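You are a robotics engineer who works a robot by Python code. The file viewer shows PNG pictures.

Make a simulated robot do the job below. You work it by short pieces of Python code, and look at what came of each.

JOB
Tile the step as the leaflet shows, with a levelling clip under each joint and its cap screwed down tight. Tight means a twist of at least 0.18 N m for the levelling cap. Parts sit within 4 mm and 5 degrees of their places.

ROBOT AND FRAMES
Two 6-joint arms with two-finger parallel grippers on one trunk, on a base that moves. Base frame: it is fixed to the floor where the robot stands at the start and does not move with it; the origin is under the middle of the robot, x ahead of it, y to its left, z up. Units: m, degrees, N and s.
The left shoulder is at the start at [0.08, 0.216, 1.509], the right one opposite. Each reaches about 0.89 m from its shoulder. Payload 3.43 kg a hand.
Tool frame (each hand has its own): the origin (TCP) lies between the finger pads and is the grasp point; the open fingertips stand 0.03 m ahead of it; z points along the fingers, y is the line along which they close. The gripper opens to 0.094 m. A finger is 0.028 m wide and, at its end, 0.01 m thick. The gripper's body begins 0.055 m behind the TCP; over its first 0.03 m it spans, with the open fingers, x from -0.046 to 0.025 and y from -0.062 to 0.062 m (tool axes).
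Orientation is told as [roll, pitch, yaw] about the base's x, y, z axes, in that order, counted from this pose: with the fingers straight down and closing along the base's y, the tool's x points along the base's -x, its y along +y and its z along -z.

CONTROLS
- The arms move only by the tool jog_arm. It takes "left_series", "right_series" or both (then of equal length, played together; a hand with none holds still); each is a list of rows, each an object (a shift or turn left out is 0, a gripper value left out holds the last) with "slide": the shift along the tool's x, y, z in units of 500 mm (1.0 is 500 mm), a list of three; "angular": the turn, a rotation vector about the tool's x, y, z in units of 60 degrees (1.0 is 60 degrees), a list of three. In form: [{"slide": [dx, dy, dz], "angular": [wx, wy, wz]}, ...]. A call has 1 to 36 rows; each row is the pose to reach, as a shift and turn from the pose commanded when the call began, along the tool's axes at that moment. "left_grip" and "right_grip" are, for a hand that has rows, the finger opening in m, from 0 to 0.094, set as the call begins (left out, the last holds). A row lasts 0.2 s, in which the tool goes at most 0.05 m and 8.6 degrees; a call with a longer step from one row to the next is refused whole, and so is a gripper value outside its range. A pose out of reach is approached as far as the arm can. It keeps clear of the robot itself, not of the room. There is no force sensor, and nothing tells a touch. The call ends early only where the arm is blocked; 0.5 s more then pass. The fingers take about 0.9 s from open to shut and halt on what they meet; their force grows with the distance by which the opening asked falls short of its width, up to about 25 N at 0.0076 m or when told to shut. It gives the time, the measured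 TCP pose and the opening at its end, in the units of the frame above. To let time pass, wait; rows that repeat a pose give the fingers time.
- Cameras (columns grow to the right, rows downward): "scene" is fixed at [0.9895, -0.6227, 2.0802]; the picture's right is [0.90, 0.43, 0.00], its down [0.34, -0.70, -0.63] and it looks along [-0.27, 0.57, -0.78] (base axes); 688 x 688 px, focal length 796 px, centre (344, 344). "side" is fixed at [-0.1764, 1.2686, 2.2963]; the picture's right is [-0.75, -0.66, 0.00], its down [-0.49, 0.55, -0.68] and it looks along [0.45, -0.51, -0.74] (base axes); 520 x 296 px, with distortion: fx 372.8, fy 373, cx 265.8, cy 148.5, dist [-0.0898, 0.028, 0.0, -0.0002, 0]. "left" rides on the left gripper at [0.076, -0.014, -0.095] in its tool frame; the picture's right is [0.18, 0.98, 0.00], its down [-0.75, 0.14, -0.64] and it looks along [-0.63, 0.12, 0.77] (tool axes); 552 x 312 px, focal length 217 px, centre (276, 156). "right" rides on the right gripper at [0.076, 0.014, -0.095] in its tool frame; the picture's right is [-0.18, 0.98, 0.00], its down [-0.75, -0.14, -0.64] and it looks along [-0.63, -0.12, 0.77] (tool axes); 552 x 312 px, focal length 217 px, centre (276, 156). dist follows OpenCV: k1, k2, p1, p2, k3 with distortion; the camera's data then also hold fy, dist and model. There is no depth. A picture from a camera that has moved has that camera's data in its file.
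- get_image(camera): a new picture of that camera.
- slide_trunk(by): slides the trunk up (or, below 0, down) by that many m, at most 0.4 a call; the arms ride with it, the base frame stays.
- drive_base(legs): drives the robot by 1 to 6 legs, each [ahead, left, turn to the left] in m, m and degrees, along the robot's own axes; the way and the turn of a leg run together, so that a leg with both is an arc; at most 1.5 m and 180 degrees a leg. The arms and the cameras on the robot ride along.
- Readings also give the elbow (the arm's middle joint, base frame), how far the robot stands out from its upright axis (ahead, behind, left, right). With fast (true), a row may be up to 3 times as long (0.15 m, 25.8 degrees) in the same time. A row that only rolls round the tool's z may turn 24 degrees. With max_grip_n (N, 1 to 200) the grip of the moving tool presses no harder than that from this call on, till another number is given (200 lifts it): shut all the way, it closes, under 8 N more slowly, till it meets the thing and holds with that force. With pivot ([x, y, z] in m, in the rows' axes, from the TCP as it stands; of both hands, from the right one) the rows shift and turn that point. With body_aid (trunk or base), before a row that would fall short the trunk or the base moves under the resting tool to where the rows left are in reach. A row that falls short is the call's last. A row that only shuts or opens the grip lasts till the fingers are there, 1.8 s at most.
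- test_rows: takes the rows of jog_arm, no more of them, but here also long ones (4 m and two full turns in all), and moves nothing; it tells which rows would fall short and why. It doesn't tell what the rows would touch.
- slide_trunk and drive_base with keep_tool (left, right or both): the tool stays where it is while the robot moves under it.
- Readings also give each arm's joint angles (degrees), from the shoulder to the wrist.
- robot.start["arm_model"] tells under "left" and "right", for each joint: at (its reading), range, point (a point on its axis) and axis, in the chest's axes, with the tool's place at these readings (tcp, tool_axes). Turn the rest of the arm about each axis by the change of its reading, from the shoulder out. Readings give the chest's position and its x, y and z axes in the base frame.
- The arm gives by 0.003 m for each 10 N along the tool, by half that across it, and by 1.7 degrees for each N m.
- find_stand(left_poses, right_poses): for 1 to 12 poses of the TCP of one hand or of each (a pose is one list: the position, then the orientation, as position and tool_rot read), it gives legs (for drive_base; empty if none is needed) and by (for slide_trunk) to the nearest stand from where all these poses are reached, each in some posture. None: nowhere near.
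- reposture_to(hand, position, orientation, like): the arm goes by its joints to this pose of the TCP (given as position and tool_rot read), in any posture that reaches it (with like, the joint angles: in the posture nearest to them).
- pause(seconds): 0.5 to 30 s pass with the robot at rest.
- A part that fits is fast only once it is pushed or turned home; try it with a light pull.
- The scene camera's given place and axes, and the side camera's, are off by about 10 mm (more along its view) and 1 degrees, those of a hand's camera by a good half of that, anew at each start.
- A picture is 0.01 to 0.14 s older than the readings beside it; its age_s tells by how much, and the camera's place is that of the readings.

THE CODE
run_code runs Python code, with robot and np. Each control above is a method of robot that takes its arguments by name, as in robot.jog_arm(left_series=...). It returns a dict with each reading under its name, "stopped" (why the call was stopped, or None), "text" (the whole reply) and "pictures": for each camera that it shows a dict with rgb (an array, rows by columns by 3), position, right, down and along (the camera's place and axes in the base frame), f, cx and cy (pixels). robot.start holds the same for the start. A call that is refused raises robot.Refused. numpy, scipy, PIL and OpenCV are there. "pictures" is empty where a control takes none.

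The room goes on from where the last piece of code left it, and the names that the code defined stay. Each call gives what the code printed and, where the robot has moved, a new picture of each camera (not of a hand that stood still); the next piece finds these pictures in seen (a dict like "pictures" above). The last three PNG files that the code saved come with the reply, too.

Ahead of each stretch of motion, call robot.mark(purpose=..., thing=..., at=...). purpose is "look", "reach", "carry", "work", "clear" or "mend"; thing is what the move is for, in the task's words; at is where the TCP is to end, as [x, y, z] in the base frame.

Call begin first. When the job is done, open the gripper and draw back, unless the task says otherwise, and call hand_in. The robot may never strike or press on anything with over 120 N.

Request:
begin()

```text
The code runs in /workdir/runs/start0.
time_s: 0.0
left_position: [0.5029, 0.4129, 1.0515]
left_tool_rot: [0.0, 0.0, 0.0]
left_opening: 0.0941
left_joint angles: [25.0, 19.5, 0.0, 91.1, 0.0, -110.7, -25.0]
left_elbow: [0.2178, 0.2815, 1.1791]
right_position: [0.4597, -0.0329, 1.051]
right_tool_rot: [-0.1, 0.0, 0.0]
right_opening: 0.0938
right_joint angles: [-25.7, 12.7, 0.0, 101.0, 0.0, -113.7, 25.7]
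right_elbow: [0.1876, -0.1665, 1.1647]
trunk travel left (down, up): [-0.84, 0.0]
robot x, y, heading: [-0.0011, -0.0011, 0.4]
stands out: [0.553, 0.332, 0.475, 0.309]
chest position: [0.0013, 0.0002, 1.5075]
chest axes: [[1.0, 0.0, -0.0002], [0.0, 1.0, -0.0001], [0.0002, 0.0001, 1.0]]
at 0 s; pictures: scene, right, left, side
```

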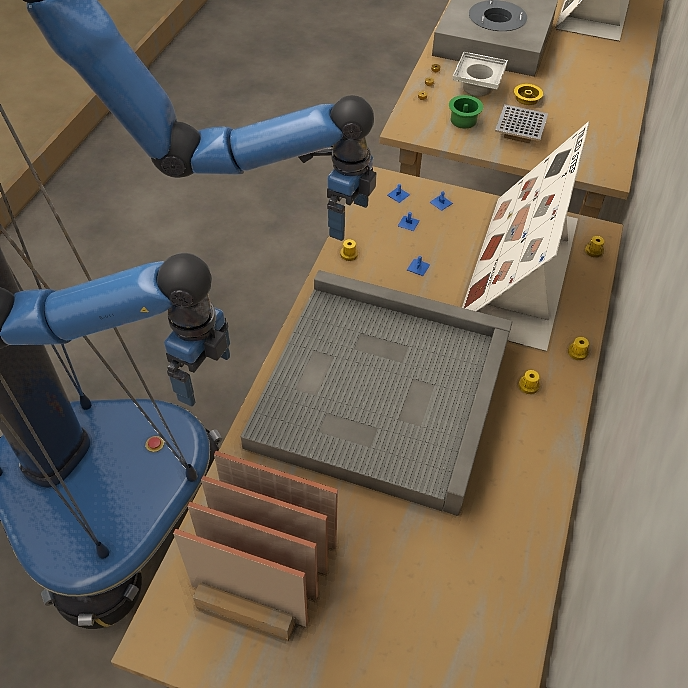

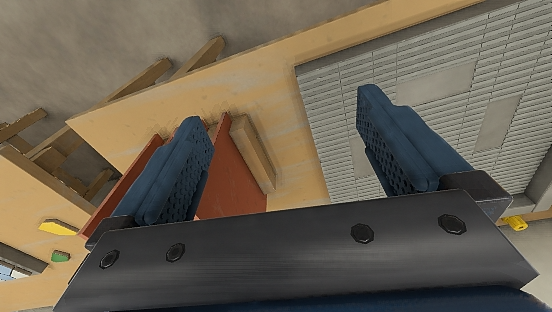

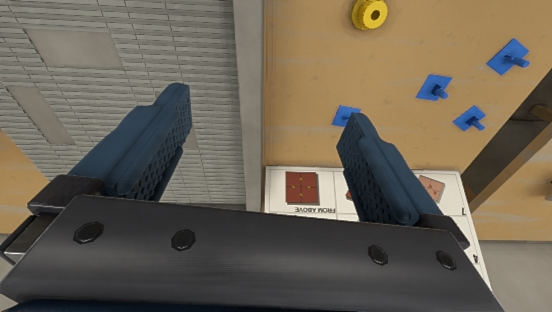

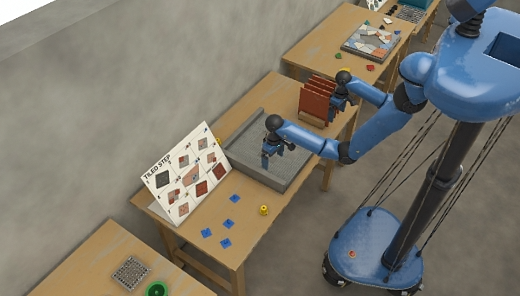

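```python
from PIL import Image
import json
print(robot.start.keys())
for k,v in robot.start.items():
    if k not in('pictures','text'): print(k, v)
P=robot.start['pictures']
for k,p in P.items():
    print(k,{a:b for a,b in p.items() if a!='rgb'})
def crop(p,box,s,name):
    im=Image.fromarray(p['rgb'] if isinstance(p,dict) else p).crop(box)
    im=im.resize((int(im.width*s),int(im.height*s)),Image.LANCZOS); im.save(name)
crop(P['scene'],(440,110,620,330),5,'a.png')
crop(P['side'],(130,110,240,235),8,'b.png')
crop(P['left'],(250,150,500,260),4,'c.png')
```

```text
dict_keys(['stopped', 'text', 'time_s', 'left_position', 'left_tool_rot', 'left_opening', 'left_joint angles', 'left_elbow', 'right_position', 'right_tool_rot', 'right_opening', 'right_joint angles', 'right_elbow', 'trunk travel left (down, up)', 'robot x, y, heading', 'stands out', 'chest position', 'chest axes', 'pictures', 'arm_model'])
stopped None
time_s 0.0
left_position [0.5029, 0.4129, 1.0515]
left_tool_rot [0.0, 0.0, 0.0]
left_opening 0.0941
left_joint angles [25.0, 19.5, 0.0, 91.1, 0.0, -110.7, -25.0]
left_elbow [0.2178, 0.2815, 1.1791]
right_position [0.4597, -0.0329, 1.051]
right_tool_rot [-0.1, 0.0, 0.0]
right_opening 0.0938
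right_joint angles [-25.7, 12.7, 0.0, 101.0, 0.0, -113.7, 25.7]
right_elbow [0.1876, -0.1665, 1.1647]
trunk travel left (down, up) [-0.84, 0.0]
robot x, y, heading [-0.0011, -0.0011, 0.4]
stands out [0.553, 0.332, 0.475, 0.309]
chest position [0.0013, 0.0002, 1.5075]
chest axes [[1.0, 0.0, -0.0002], [0.0, 1.0, -0.0001], [0.0002, 0.0001, 1.0]]
arm_model {'left': {'at': [25.05, 19.55, 0.0, 91.13, 0.0, -110.68, -25.04], 'range': [[-107.0, 107.0], [-66.0, 124.0], [0.0, 0.0], [2.0, 147.0], [-164.0, 164.0], [-115.0, 115.0], [-172.0, 172.0]], 'point': [[0.0796, 0.2155, 0.1021], [0.0797, 0.2155, 0.0002], [0.1127, 0.2309, -0.1022], [0.2212, 0.2816, -0.3289], [0.3192, 0.3274, -0.3276], [0.5022, 0.4129, -0.2513], [0.5022, 0.413, -0.3213]], 'axis': [[-0.0002, -0.0001, 1.0], [0.4234, -0.906, 0.0], [0.0, 0.0, 0.0], [0.4234, -0.906, 0.0], [-0.8475, -0.396, -0.3534], [0.4234, -0.906, 0.0], [-0.0003, -0.0002, 1.0]], 'slides': [False, False, False, False, False, False, False], 'tcp': [0.5023, 0.413, -0.4563], 'tool_axes': [[-1.0, -0.0001, -0.0003], [-0.0001, 1.0, 0.0002], [0.0003, 0.0002, -1.0]]}, 'right': {'at': [-25.74, 12.69, 0.0, 101.02, 0.0, -113.71, 25.74], 'range': [[-107.0, 107.0], [-66.0, 124.0], [0.0, 0.0], [2.0, 147.0], [-164.0, 164.0], [-115.0, 115.0], [-172.0, 172.0]], 'point': [[0.0796, -0.2158, 0.1021], [0.0797, -0.2157, 0.0002], [0.1012, -0.2054, -0.1059], [0.184, -0.1655, -0.3452], [0.2812, -0.1186, -0.3382], [0.4593, -0.0327, -0.2513], [0.4593, -0.0327, -0.3213]], 'axis': [[0.0002, 0.0001, -1.0], [0.4343, -0.9008, 0.0], [0.0, 0.0, 0.0], [0.4343, -0.9008, 0.0], [0.8247, 0.3976, 0.4023], [0.4342, -0.9008, 0.0001], [0.0002, 0.0, -1.0]], 'slides': [False, False, False, False, False, False, False], 'tcp': [0.4593, -0.0327, -0.4563], 'tool_axes': [[-1.0, 0.0, -0.0002], [0.0, 1.0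, 0.0], [0.0002, 0.0, -1.0]]}}
scene {'position': array([ 0.9895, -0.6227,  2.0802]), 'right': array([0.9005, 0.4349, 0.    ]), 'down': array([ 0.3384, -0.7006, -0.6282]), 'along': array([-0.2732,  0.5656, -0.7781]), 'f': 796.0, 'cx': 344.0, 'cy': 344.0, 'age_s': 0.089}
right {'position': array([ 0.3849, -0.0173,  1.1474]), 'right': array([ 0.1823,  0.9832, -0.0019]), 'down': array([ 0.7549, -0.1388,  0.641 ]), 'along': array([ 0.63  , -0.1182, -0.7675]), 'f': 216.7, 'cx': 276.0, 'cy': 156.0, 'age_s': 0.016}
left {'position': array([0.4266, 0.3982, 1.147 ]), 'right': array([-0.1845,  0.9828, -0.0011]), 'down': array([0.754 , 0.1422, 0.6413]), 'along': array([ 0.6304,  0.1175, -0.7673]), 'f': 216.7, 'cx': 276.0, 'cy': 156.0, 'age_s': 0.018}
side {'position': array([-0.1764,  1.2686,  2.2963]), 'right': array([-0.7496, -0.6619,  0.    ]), 'down': array([-0.4879,  0.5525, -0.6758]), 'along': array([ 0.4473, -0.5066, -0.7371]), 'f': 372.8, 'cx': 265.8, 'cy': 148.5, 'fy': 373.0, 'dist': array([-0.0898,  0.028 ,  0.    , -0.0002,  0.    ]), 'model': 'radial', 'age_s': 0.121}
at 0 s; pictures: a.png, b.png, c.png
```

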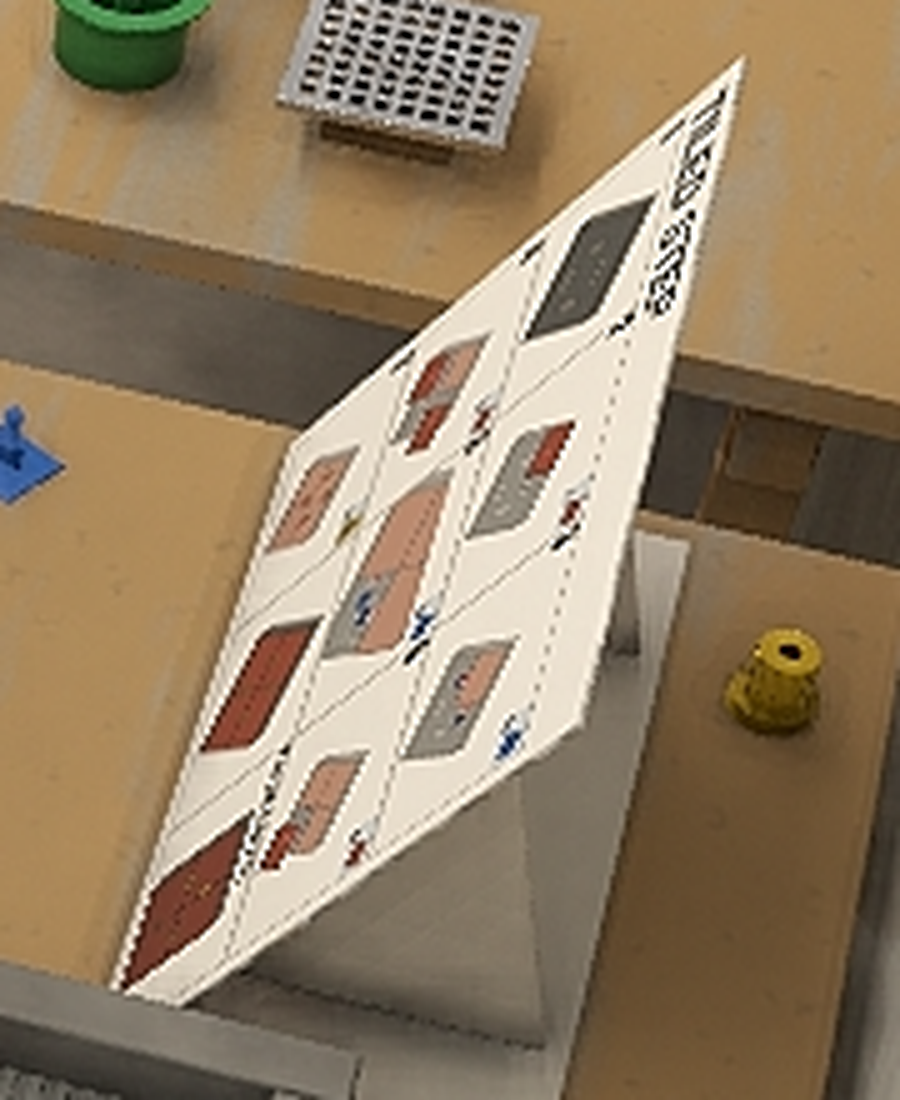

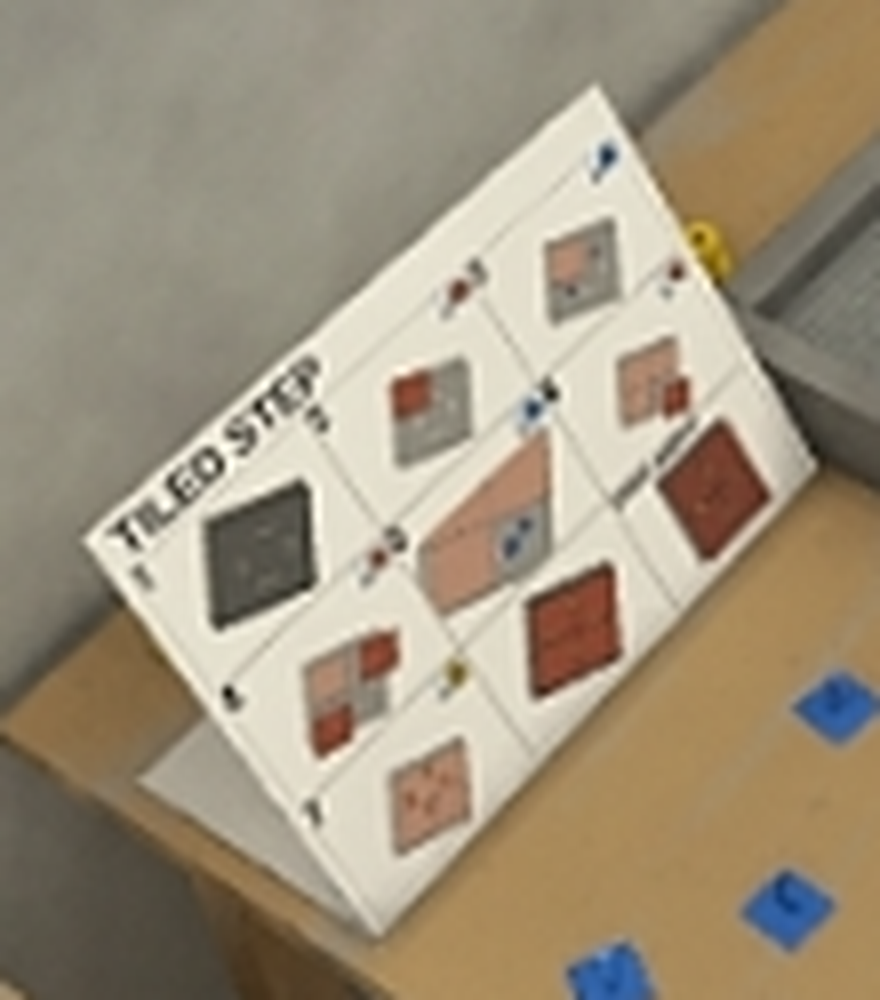

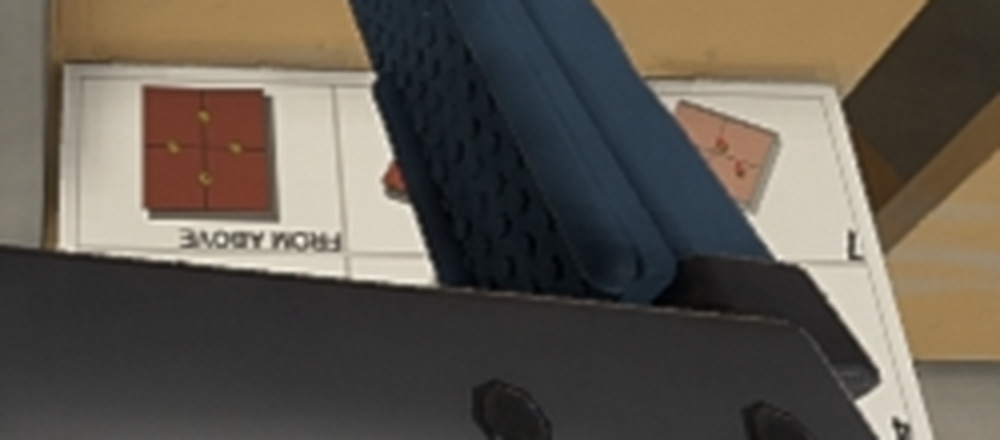

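```python
import cv2
def avg(cam,n=6):
    ps=[robot.get_image(camera=cam) for _ in range(n)]
    return ps
r=robot.get_image(camera='scene')
print(r.keys())
def getp(cam,n=4):
    ps=[robot.get_image(camera=cam)['pictures'][cam] for _ in range(n)]
    p=dict(ps[-1]); p['rgb']=np.clip(np.mean([q['rgb'].astype(float) for q in ps],0)+.5,0,255).astype(np.uint8)
    return p
S0={c:getp(c,6) for c in ['scene','side','left','right']}
crop(S0['scene'],(230,260,530,530),4,'a.png')
crop(S0['scene'],(160,430,360,660),5,'b.png')
crop(S0['scene'],(320,160,480,300),7,'c.png')
```

```text
dict_keys(['stopped', 'text', 'taken', 'pictures'])
at 0 s; pictures: a.png, b.png, c.png
```

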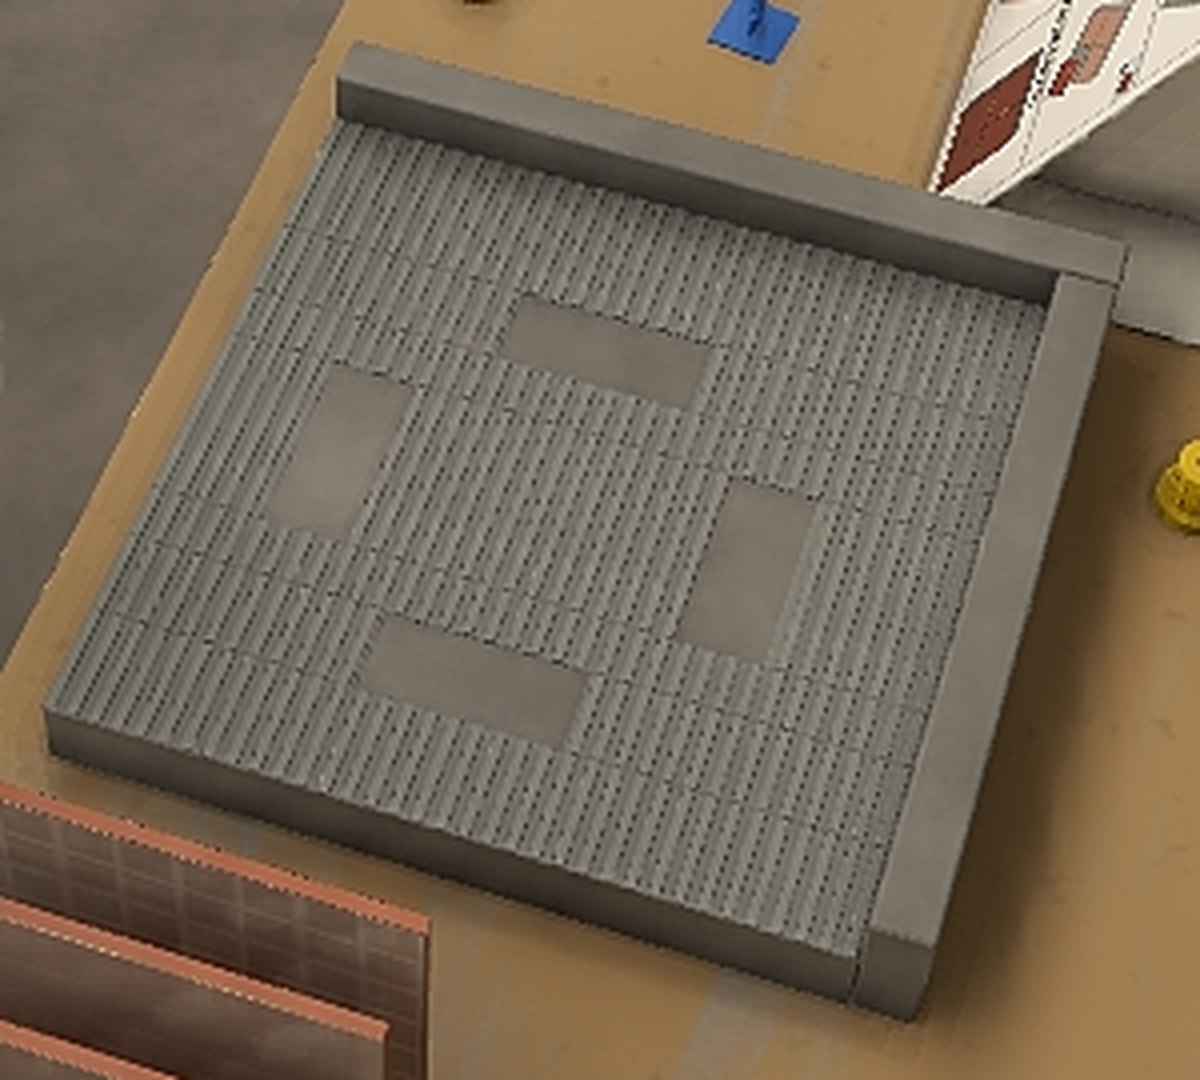

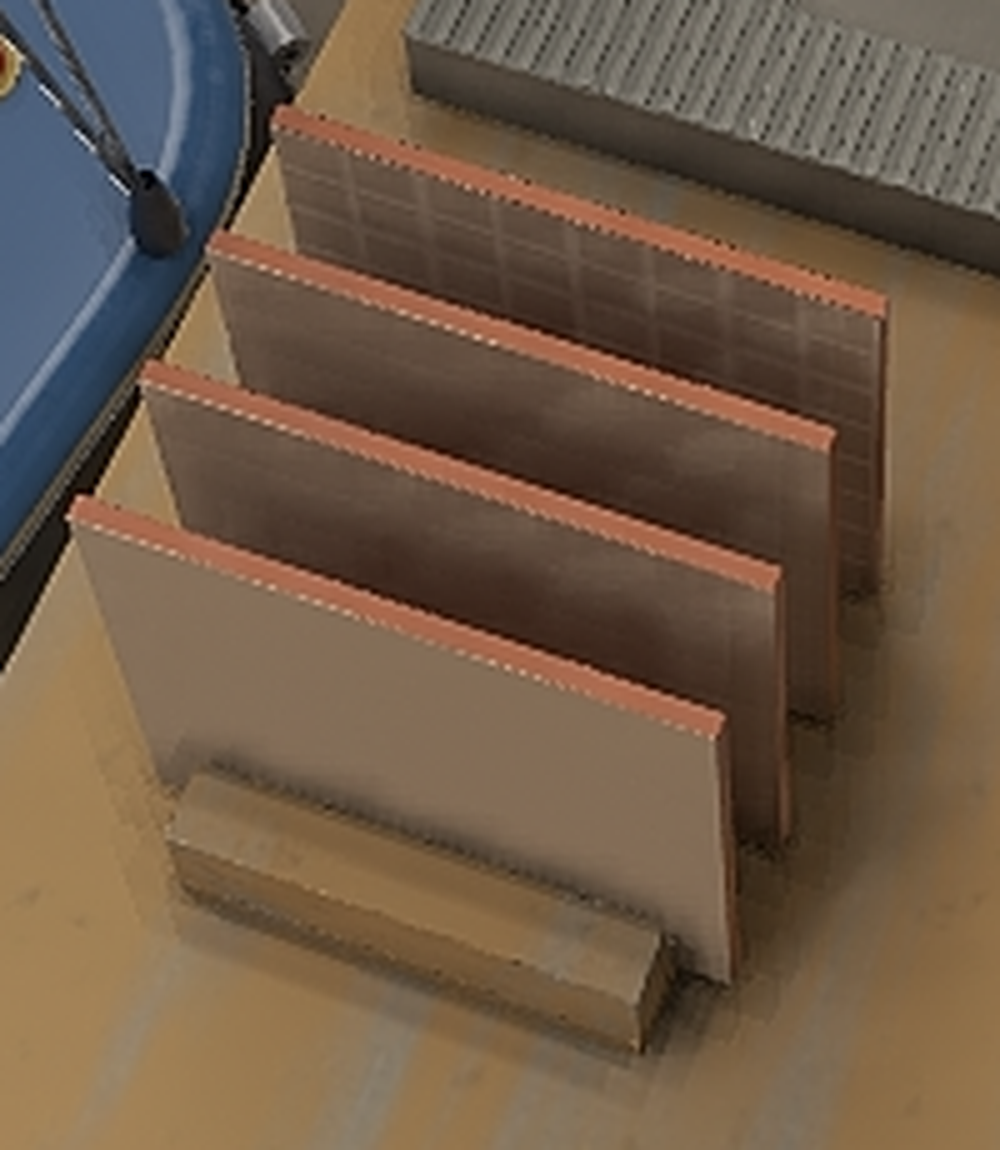

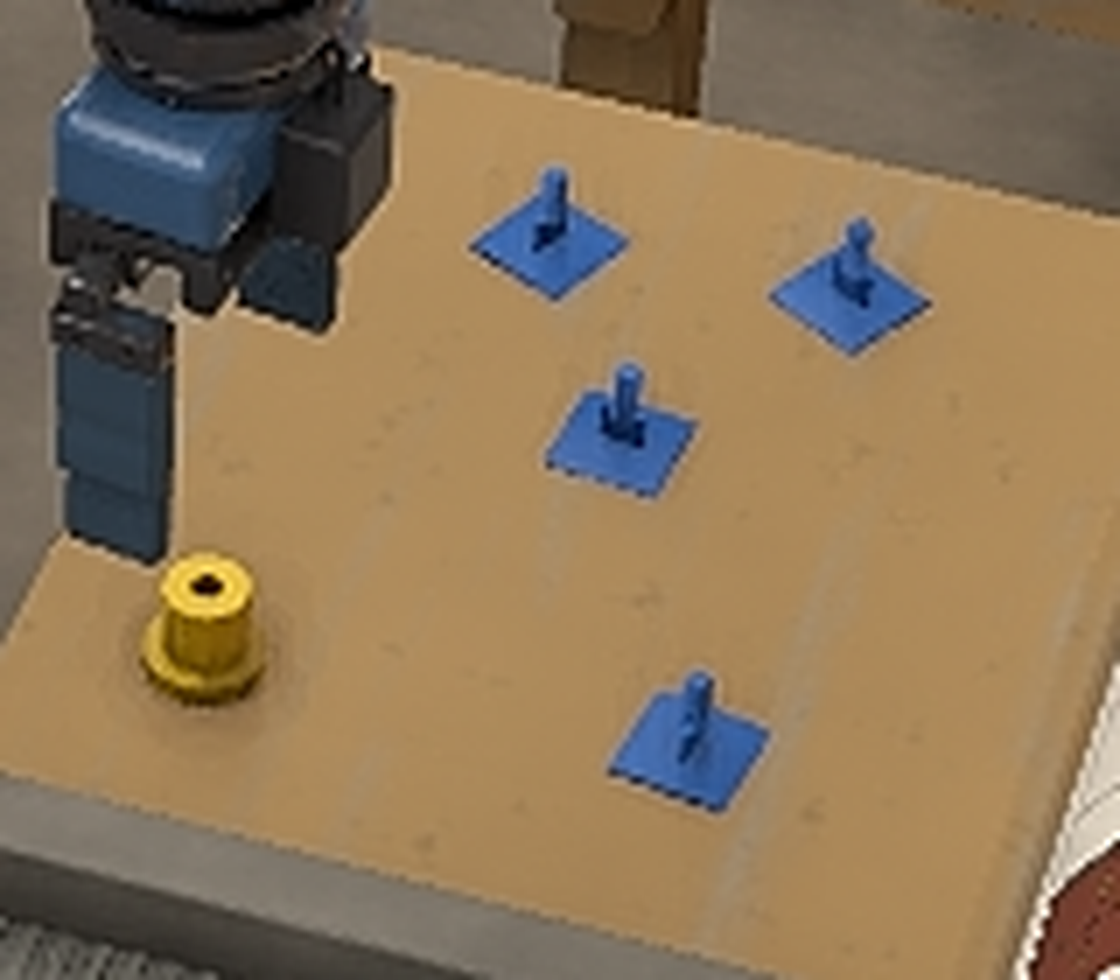

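```python
crop(S0['left'],(0,0,552,240),3,'a.png')
crop(S0['right'],(60,0,552,260),3,'b.png')
crop(S0['side'],(190,60,380,260),6,'c.png')
```

```text
at 0 s; pictures: a.png, b.png, c.png
```

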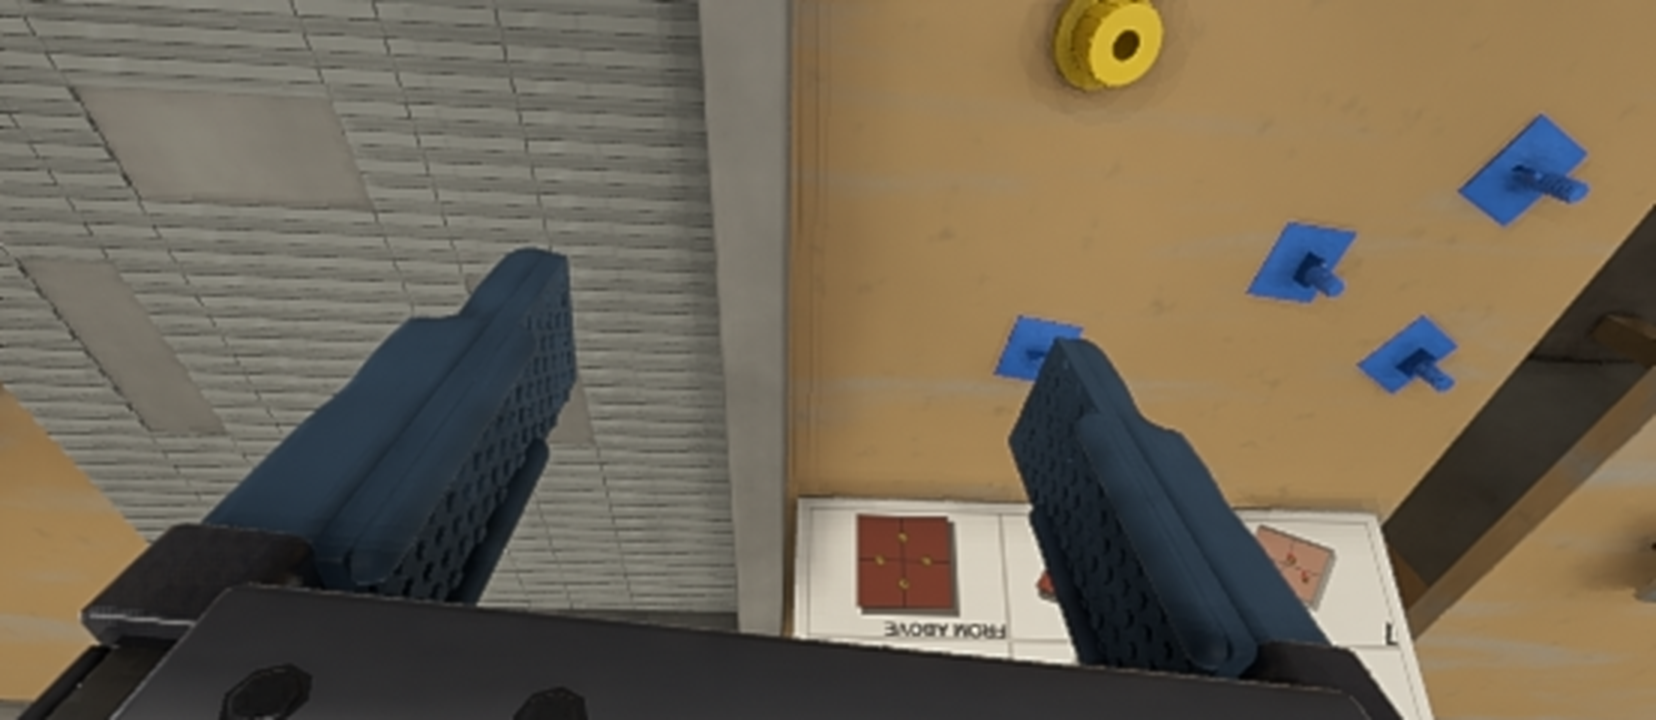

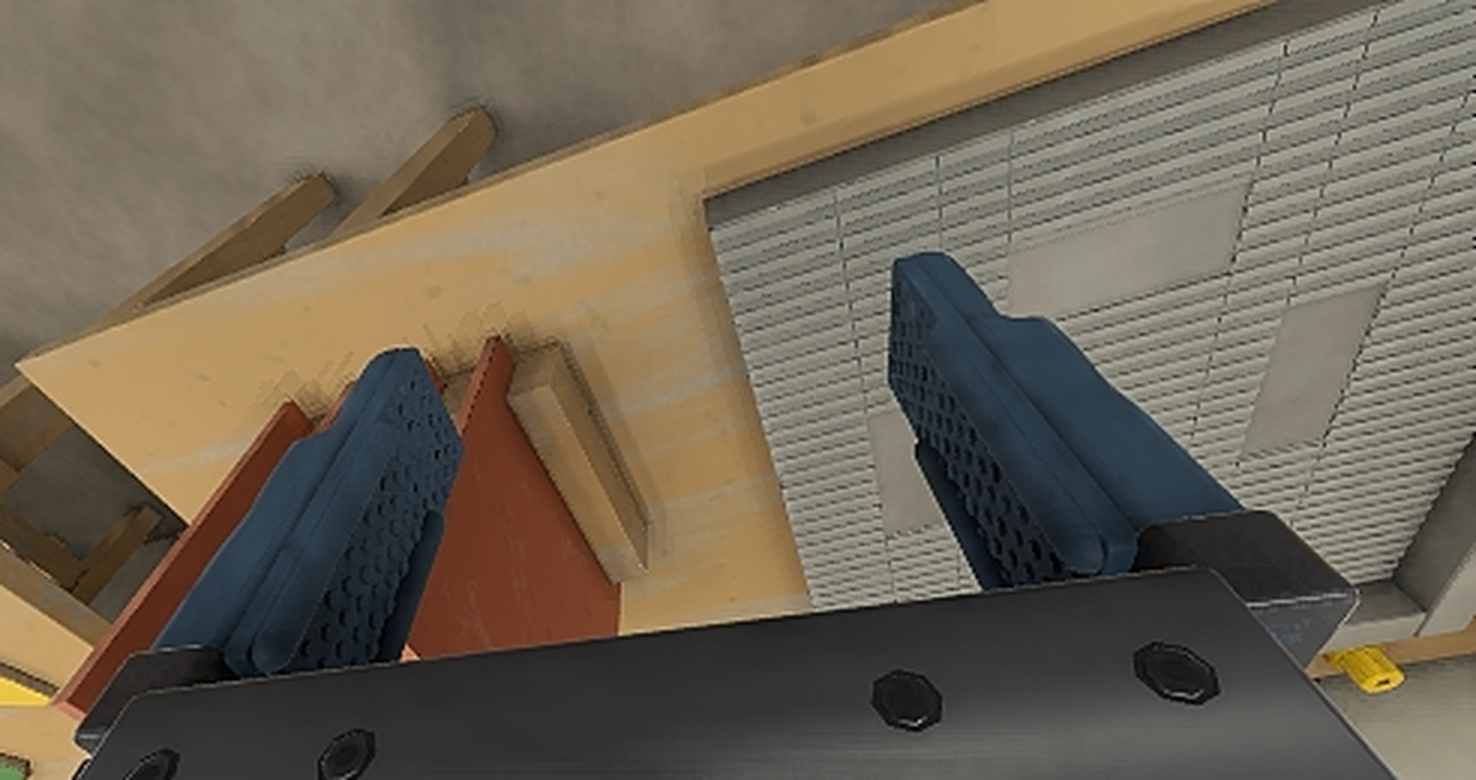

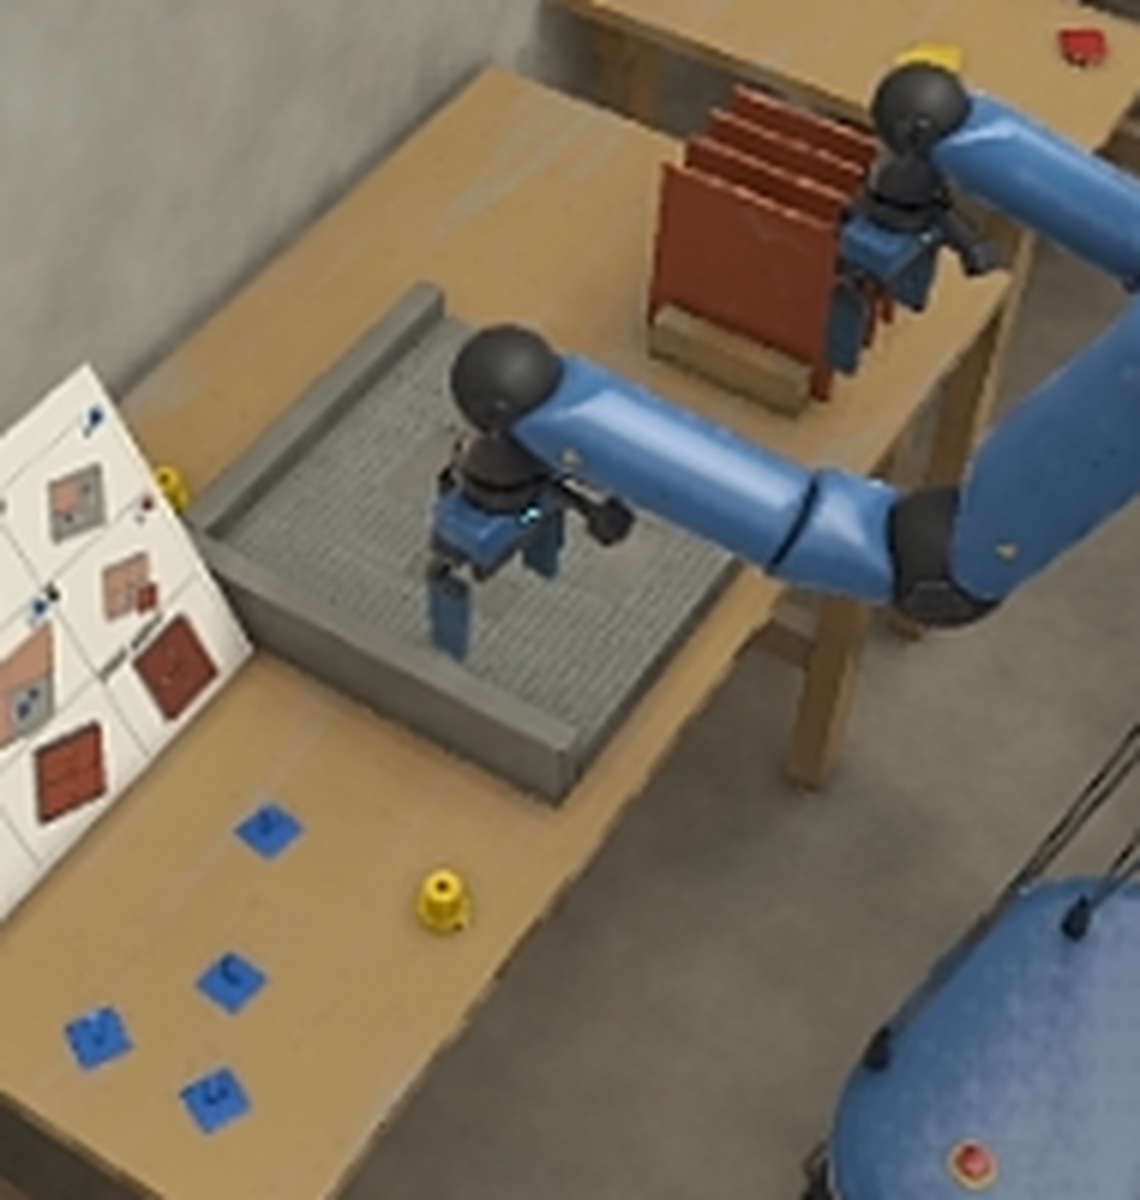

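```python
from scipy.spatial.transform import Rotation as Rot
from scipy.optimize import least_squares
np.set_printoptions(precision=4,suppress=True,linewidth=160)
def ray(p,u,v):
    x=(u-p['cx'])/p['f']; y=(v-p['cy'])/p.get('fy',p['f'])
    if 'dist' in p:
        x,y=cv2.undistortPoints(np.array([[[x,y]]],float),np.eye(3),np.array(p['dist']))[0,0]
    d=x*np.array(p['right'])+y*np.array(p['down'])+np.array(p['along'])
    return np.array(p['position']),d/np.linalg.norm(d)
def proj(p,X):
    X=np.asarray(X,float); d=X-np.array(p['position'])
    z=d@np.array(p['along']); x=d@np.array(p['right'])/z; y=d@np.array(p['down'])/z
    if 'dist' in p:
        k=p['dist']; r2=x*x+y*y; s=1+k[0]*r2+k[1]*r2*r2+k[4]*r2**3
        x,y=x*s+2*k[2]*x*y+k[3]*(r2+2*x*x), y*s+k[2]*(r2+2*y*y)+2*k[3]*x*y
    return np.stack([p['cx']+p['f']*x,p['cy']+p.get('fy',p['f'])*y],-1)
def onz(p,u,v,z):
    o,d=ray(p,u,v); return o+d*(z-o[2])/d[2]
def tri(obs):
    A=np.zeros((3,3));b=np.zeros(3);rs=[ray(*o) for o in obs]
    for o,d in rs:
        M=np.eye(3)-np.outer(d,d);A+=M;b+=M@o
    X=np.linalg.solve(A,b)
    return X,[round(float(np.linalg.norm(np.cross(X-o,d)))*1000,1) for o,d in rs]
sc,sd,L,Rr=S0['scene'],S0['side'],S0['left'],S0['right']
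A=lambda u,v:(sc,230+u/4,260+v/4)
B=lambda u,v:(sc,160+u/5,430+v/5)
C=lambda u,v:(sc,320+u/7,160+v/7)
LL=lambda u,v:(L,u/3,v/3)
RR=lambda u,v:(Rr,60+u/3,v/3)
SS=lambda u,v:(sd,190+u/6,60+v/6)
pts={
'capA top':[C(207,585),LL(1126,44),SS(442,886)],
'clip1 top':[C(555,176),LL(1578,191)],
'clip2 top':[C(860,226),LL(1445,383)],
'clip3 top':[C(629,371),LL(1335,288)],
'clip1 c':[C(556,300),LL(1462,190)],
'clip2 c':[C(853,356),LL(1360,366)],
'clip3 c':[C(655,497),LL(1248,293)],
'clip4 c':[C(720,813),LL(996,374)],
'step nr bot':[A(50,753),RR(704,199)],
'step nr top':[A(46,708),RR(711,233)],
'patchN a':[A(413,378),RR(1250,182)],
'patchN b':[A(343,540),RR(1010,320)],
'patchL a':[A(498,352),RR(1290,305),LL(76,87)],
'patchL b':[A(523,294),RR(1383,284),LL(330,99)],
'patchL c':[A(718,345),RR(1322,445),LL(372,208)],
'patchL d':[A(693,408),RR(1243,457),LL(142,201)],
'tile1 far top':[B(886,300),SS(665,166)],
'tile4 far top':[B(722,730),SS(738,90)],
'kerb near':[A(354,43),SS(562,752)],
'kerb right':[A(936,944),SS(424,282)],
'table corner':[(sc,111,660),RR(18,362)],
}
for k,o in pts.items(): print(k,*tri(o))
```

```text
capA top [0.4504 0.5392 0.8383] [10.2, 18.6, 22.9]
clip1 top [0.4569 0.7805 0.8237] [8.5, 8.5]
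clip2 top [0.5624 0.7977 0.8277] [8.2, 8.2]
clip3 top [0.5211 0.687  0.8361] [8.5, 8.5]
clip1 c [0.4712 0.7481 0.7997] [8.5, 8.5]
clip2 c [0.5737 0.7685 0.7991] [7.0, 7.0]
clip3 c [0.5413 0.6647 0.8083] [7.8, 7.8]
clip4 c [0.6153 0.5403 0.8119] [5.8, 5.8]
step nr bot [ 0.4884 -0.0109  0.8244] [1.3, 1.3]
step nr top [ 0.4906 -0.0106  0.8638] [1.2, 1.2]
patchN a [0.5363 0.2633 0.8078] [3.9, 3.9]
patchN b [0.565  0.1323 0.8543] [1.7, 1.7]
patchL a [0.5496 0.2043 0.9167] [56.3, 9.3, 49.9]
patchL b [0.5483 0.2568 0.8945] [47.2, 1.8, 48.6]
patchL c [0.6223 0.2611 0.8909] [71.5, 13.9, 81.3]
patchL d [0.6197 0.2068 0.9135] [82.2, 8.9, 81.8]
tile1 far top [ 0.7433 -0.0933  1.0109] [19.0, 19.0]
tile4 far top [ 0.7623 -0.234   1.0111] [20.0, 20.0]
kerb near [0.4484 0.4105 0.883 ] [15.5, 15.5]
kerb right [0.907  0.0587 0.8713] [19.0, 19.0]
table corner [ 0.5034 -0.4219  0.8174] [9.0, 9.0]
at 0 s; pictures: none, as the robot has not moved
```

```python
R0=np.diag([-1.,1,-1])
def Rof(rpy): return Rot.from_euler('xyz',rpy,degrees=True).as_matrix()@R0
def rpyof(R): return Rot.from_matrix(R@R0.T).as_euler('xyz',degrees=True)
st=robot.start
for h in('left','right'):
    R=Rof(st[h+'_tool_rot']);p=np.array(st[h+'_position'])
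    c=S0[h]
    print(h,R.T@(c['position']-p),R.T@c['right'],R.T@c['down'],R.T@c['along'])
    for x in(.014,-.014):
        for y in(-.047,.047):
            print(x,y,proj(c,p+R@[x,y,.03]))
from PIL import ImageDraw
def gcrop(p,box,s,name=None,step=10,pts=None,lines=None,gain=None):
    a=p['rgb'] if isinstance(p,dict) else p
    im=Image.fromarray(a).crop(box)
    if gain:
        b=np.array(im).astype(float); lo,hi=np.percentile(b,[1,99.5]); im=Image.fromarray((np.clip((b-lo)/(hi-lo),0,1)**gain*255).astype(np.uint8))
    im=im.resize((int(im.width*s),int(im.height*s)),Image.BICUBIC)
    d=ImageDraw.Draw(im)
    if step:
        for u in range(int(np.ceil(box[0]/step))*step,box[2],step):
            d.line([((u-box[0])*s,0),((u-box[0])*s,6)],fill=(255,255,0)); d.text(((u-box[0])*s+2,6),str(u),fill=(255,255,0))
        for v in range(int(np.ceil(box[1]/step))*step,box[3],step):
            d.line([(0,(v-box[1])*s),(6,(v-box[1])*s)],fill=(255,255,0)); d.text((8,(v-box[1])*s-4),str(v),fill=(255,255,0))
    if pts is not None:
        for q in pts:
            x,y=(q[0]-box[0])*s,(q[1]-box[1])*s
            d.line([(x-4,y),(x+4,y)],fill=(255,0,255)); d.line([(x,y-4),(x,y+4)],fill=(255,0,255))
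    if lines is not None:
        for l in lines:
            d.line([((q[0]-box[0])*s,(q[1]-box[1])*s) for q in l],fill=(0,255,0))
    if name: im.save(name)
    return im
gcrop(S0['left'],(0,0,280,220),5,'a.png',step=20,gain=1)
gcrop(S0['right'],(280,0,552,230),5,'b.png',step=20,gain=1)
gcrop(S0['scene'],(440,110,640,420),4,'c.png',step=20)
```

```text
left [ 0.0763 -0.0147 -0.0955] [0.1845 0.9828 0.0011] [-0.754   0.1422 -0.6413] [-0.6304  0.1175  0.7673]
0.014 -0.047 [205.122   93.3423]
0.014 0.047 [350.7761 118.4694]
-0.014 -0.047 [206.0028 131.3608]
-0.014 0.047 [335.5748 151.1072]
right [ 0.0748  0.0154 -0.0964] [-0.1823  0.9832  0.0002] [-0.7549 -0.1399 -0.6408] [-0.63   -0.1169  0.7677]
0.014 -0.047 [199.6303 115.9349]
0.014 0.047 [345.3597  90.9472]
-0.014 -0.047 [214.9348 148.9183]
-0.014 0.047 [344.5735 129.3092]
at 0 s; pictures: a.png, b.png, c.png
```

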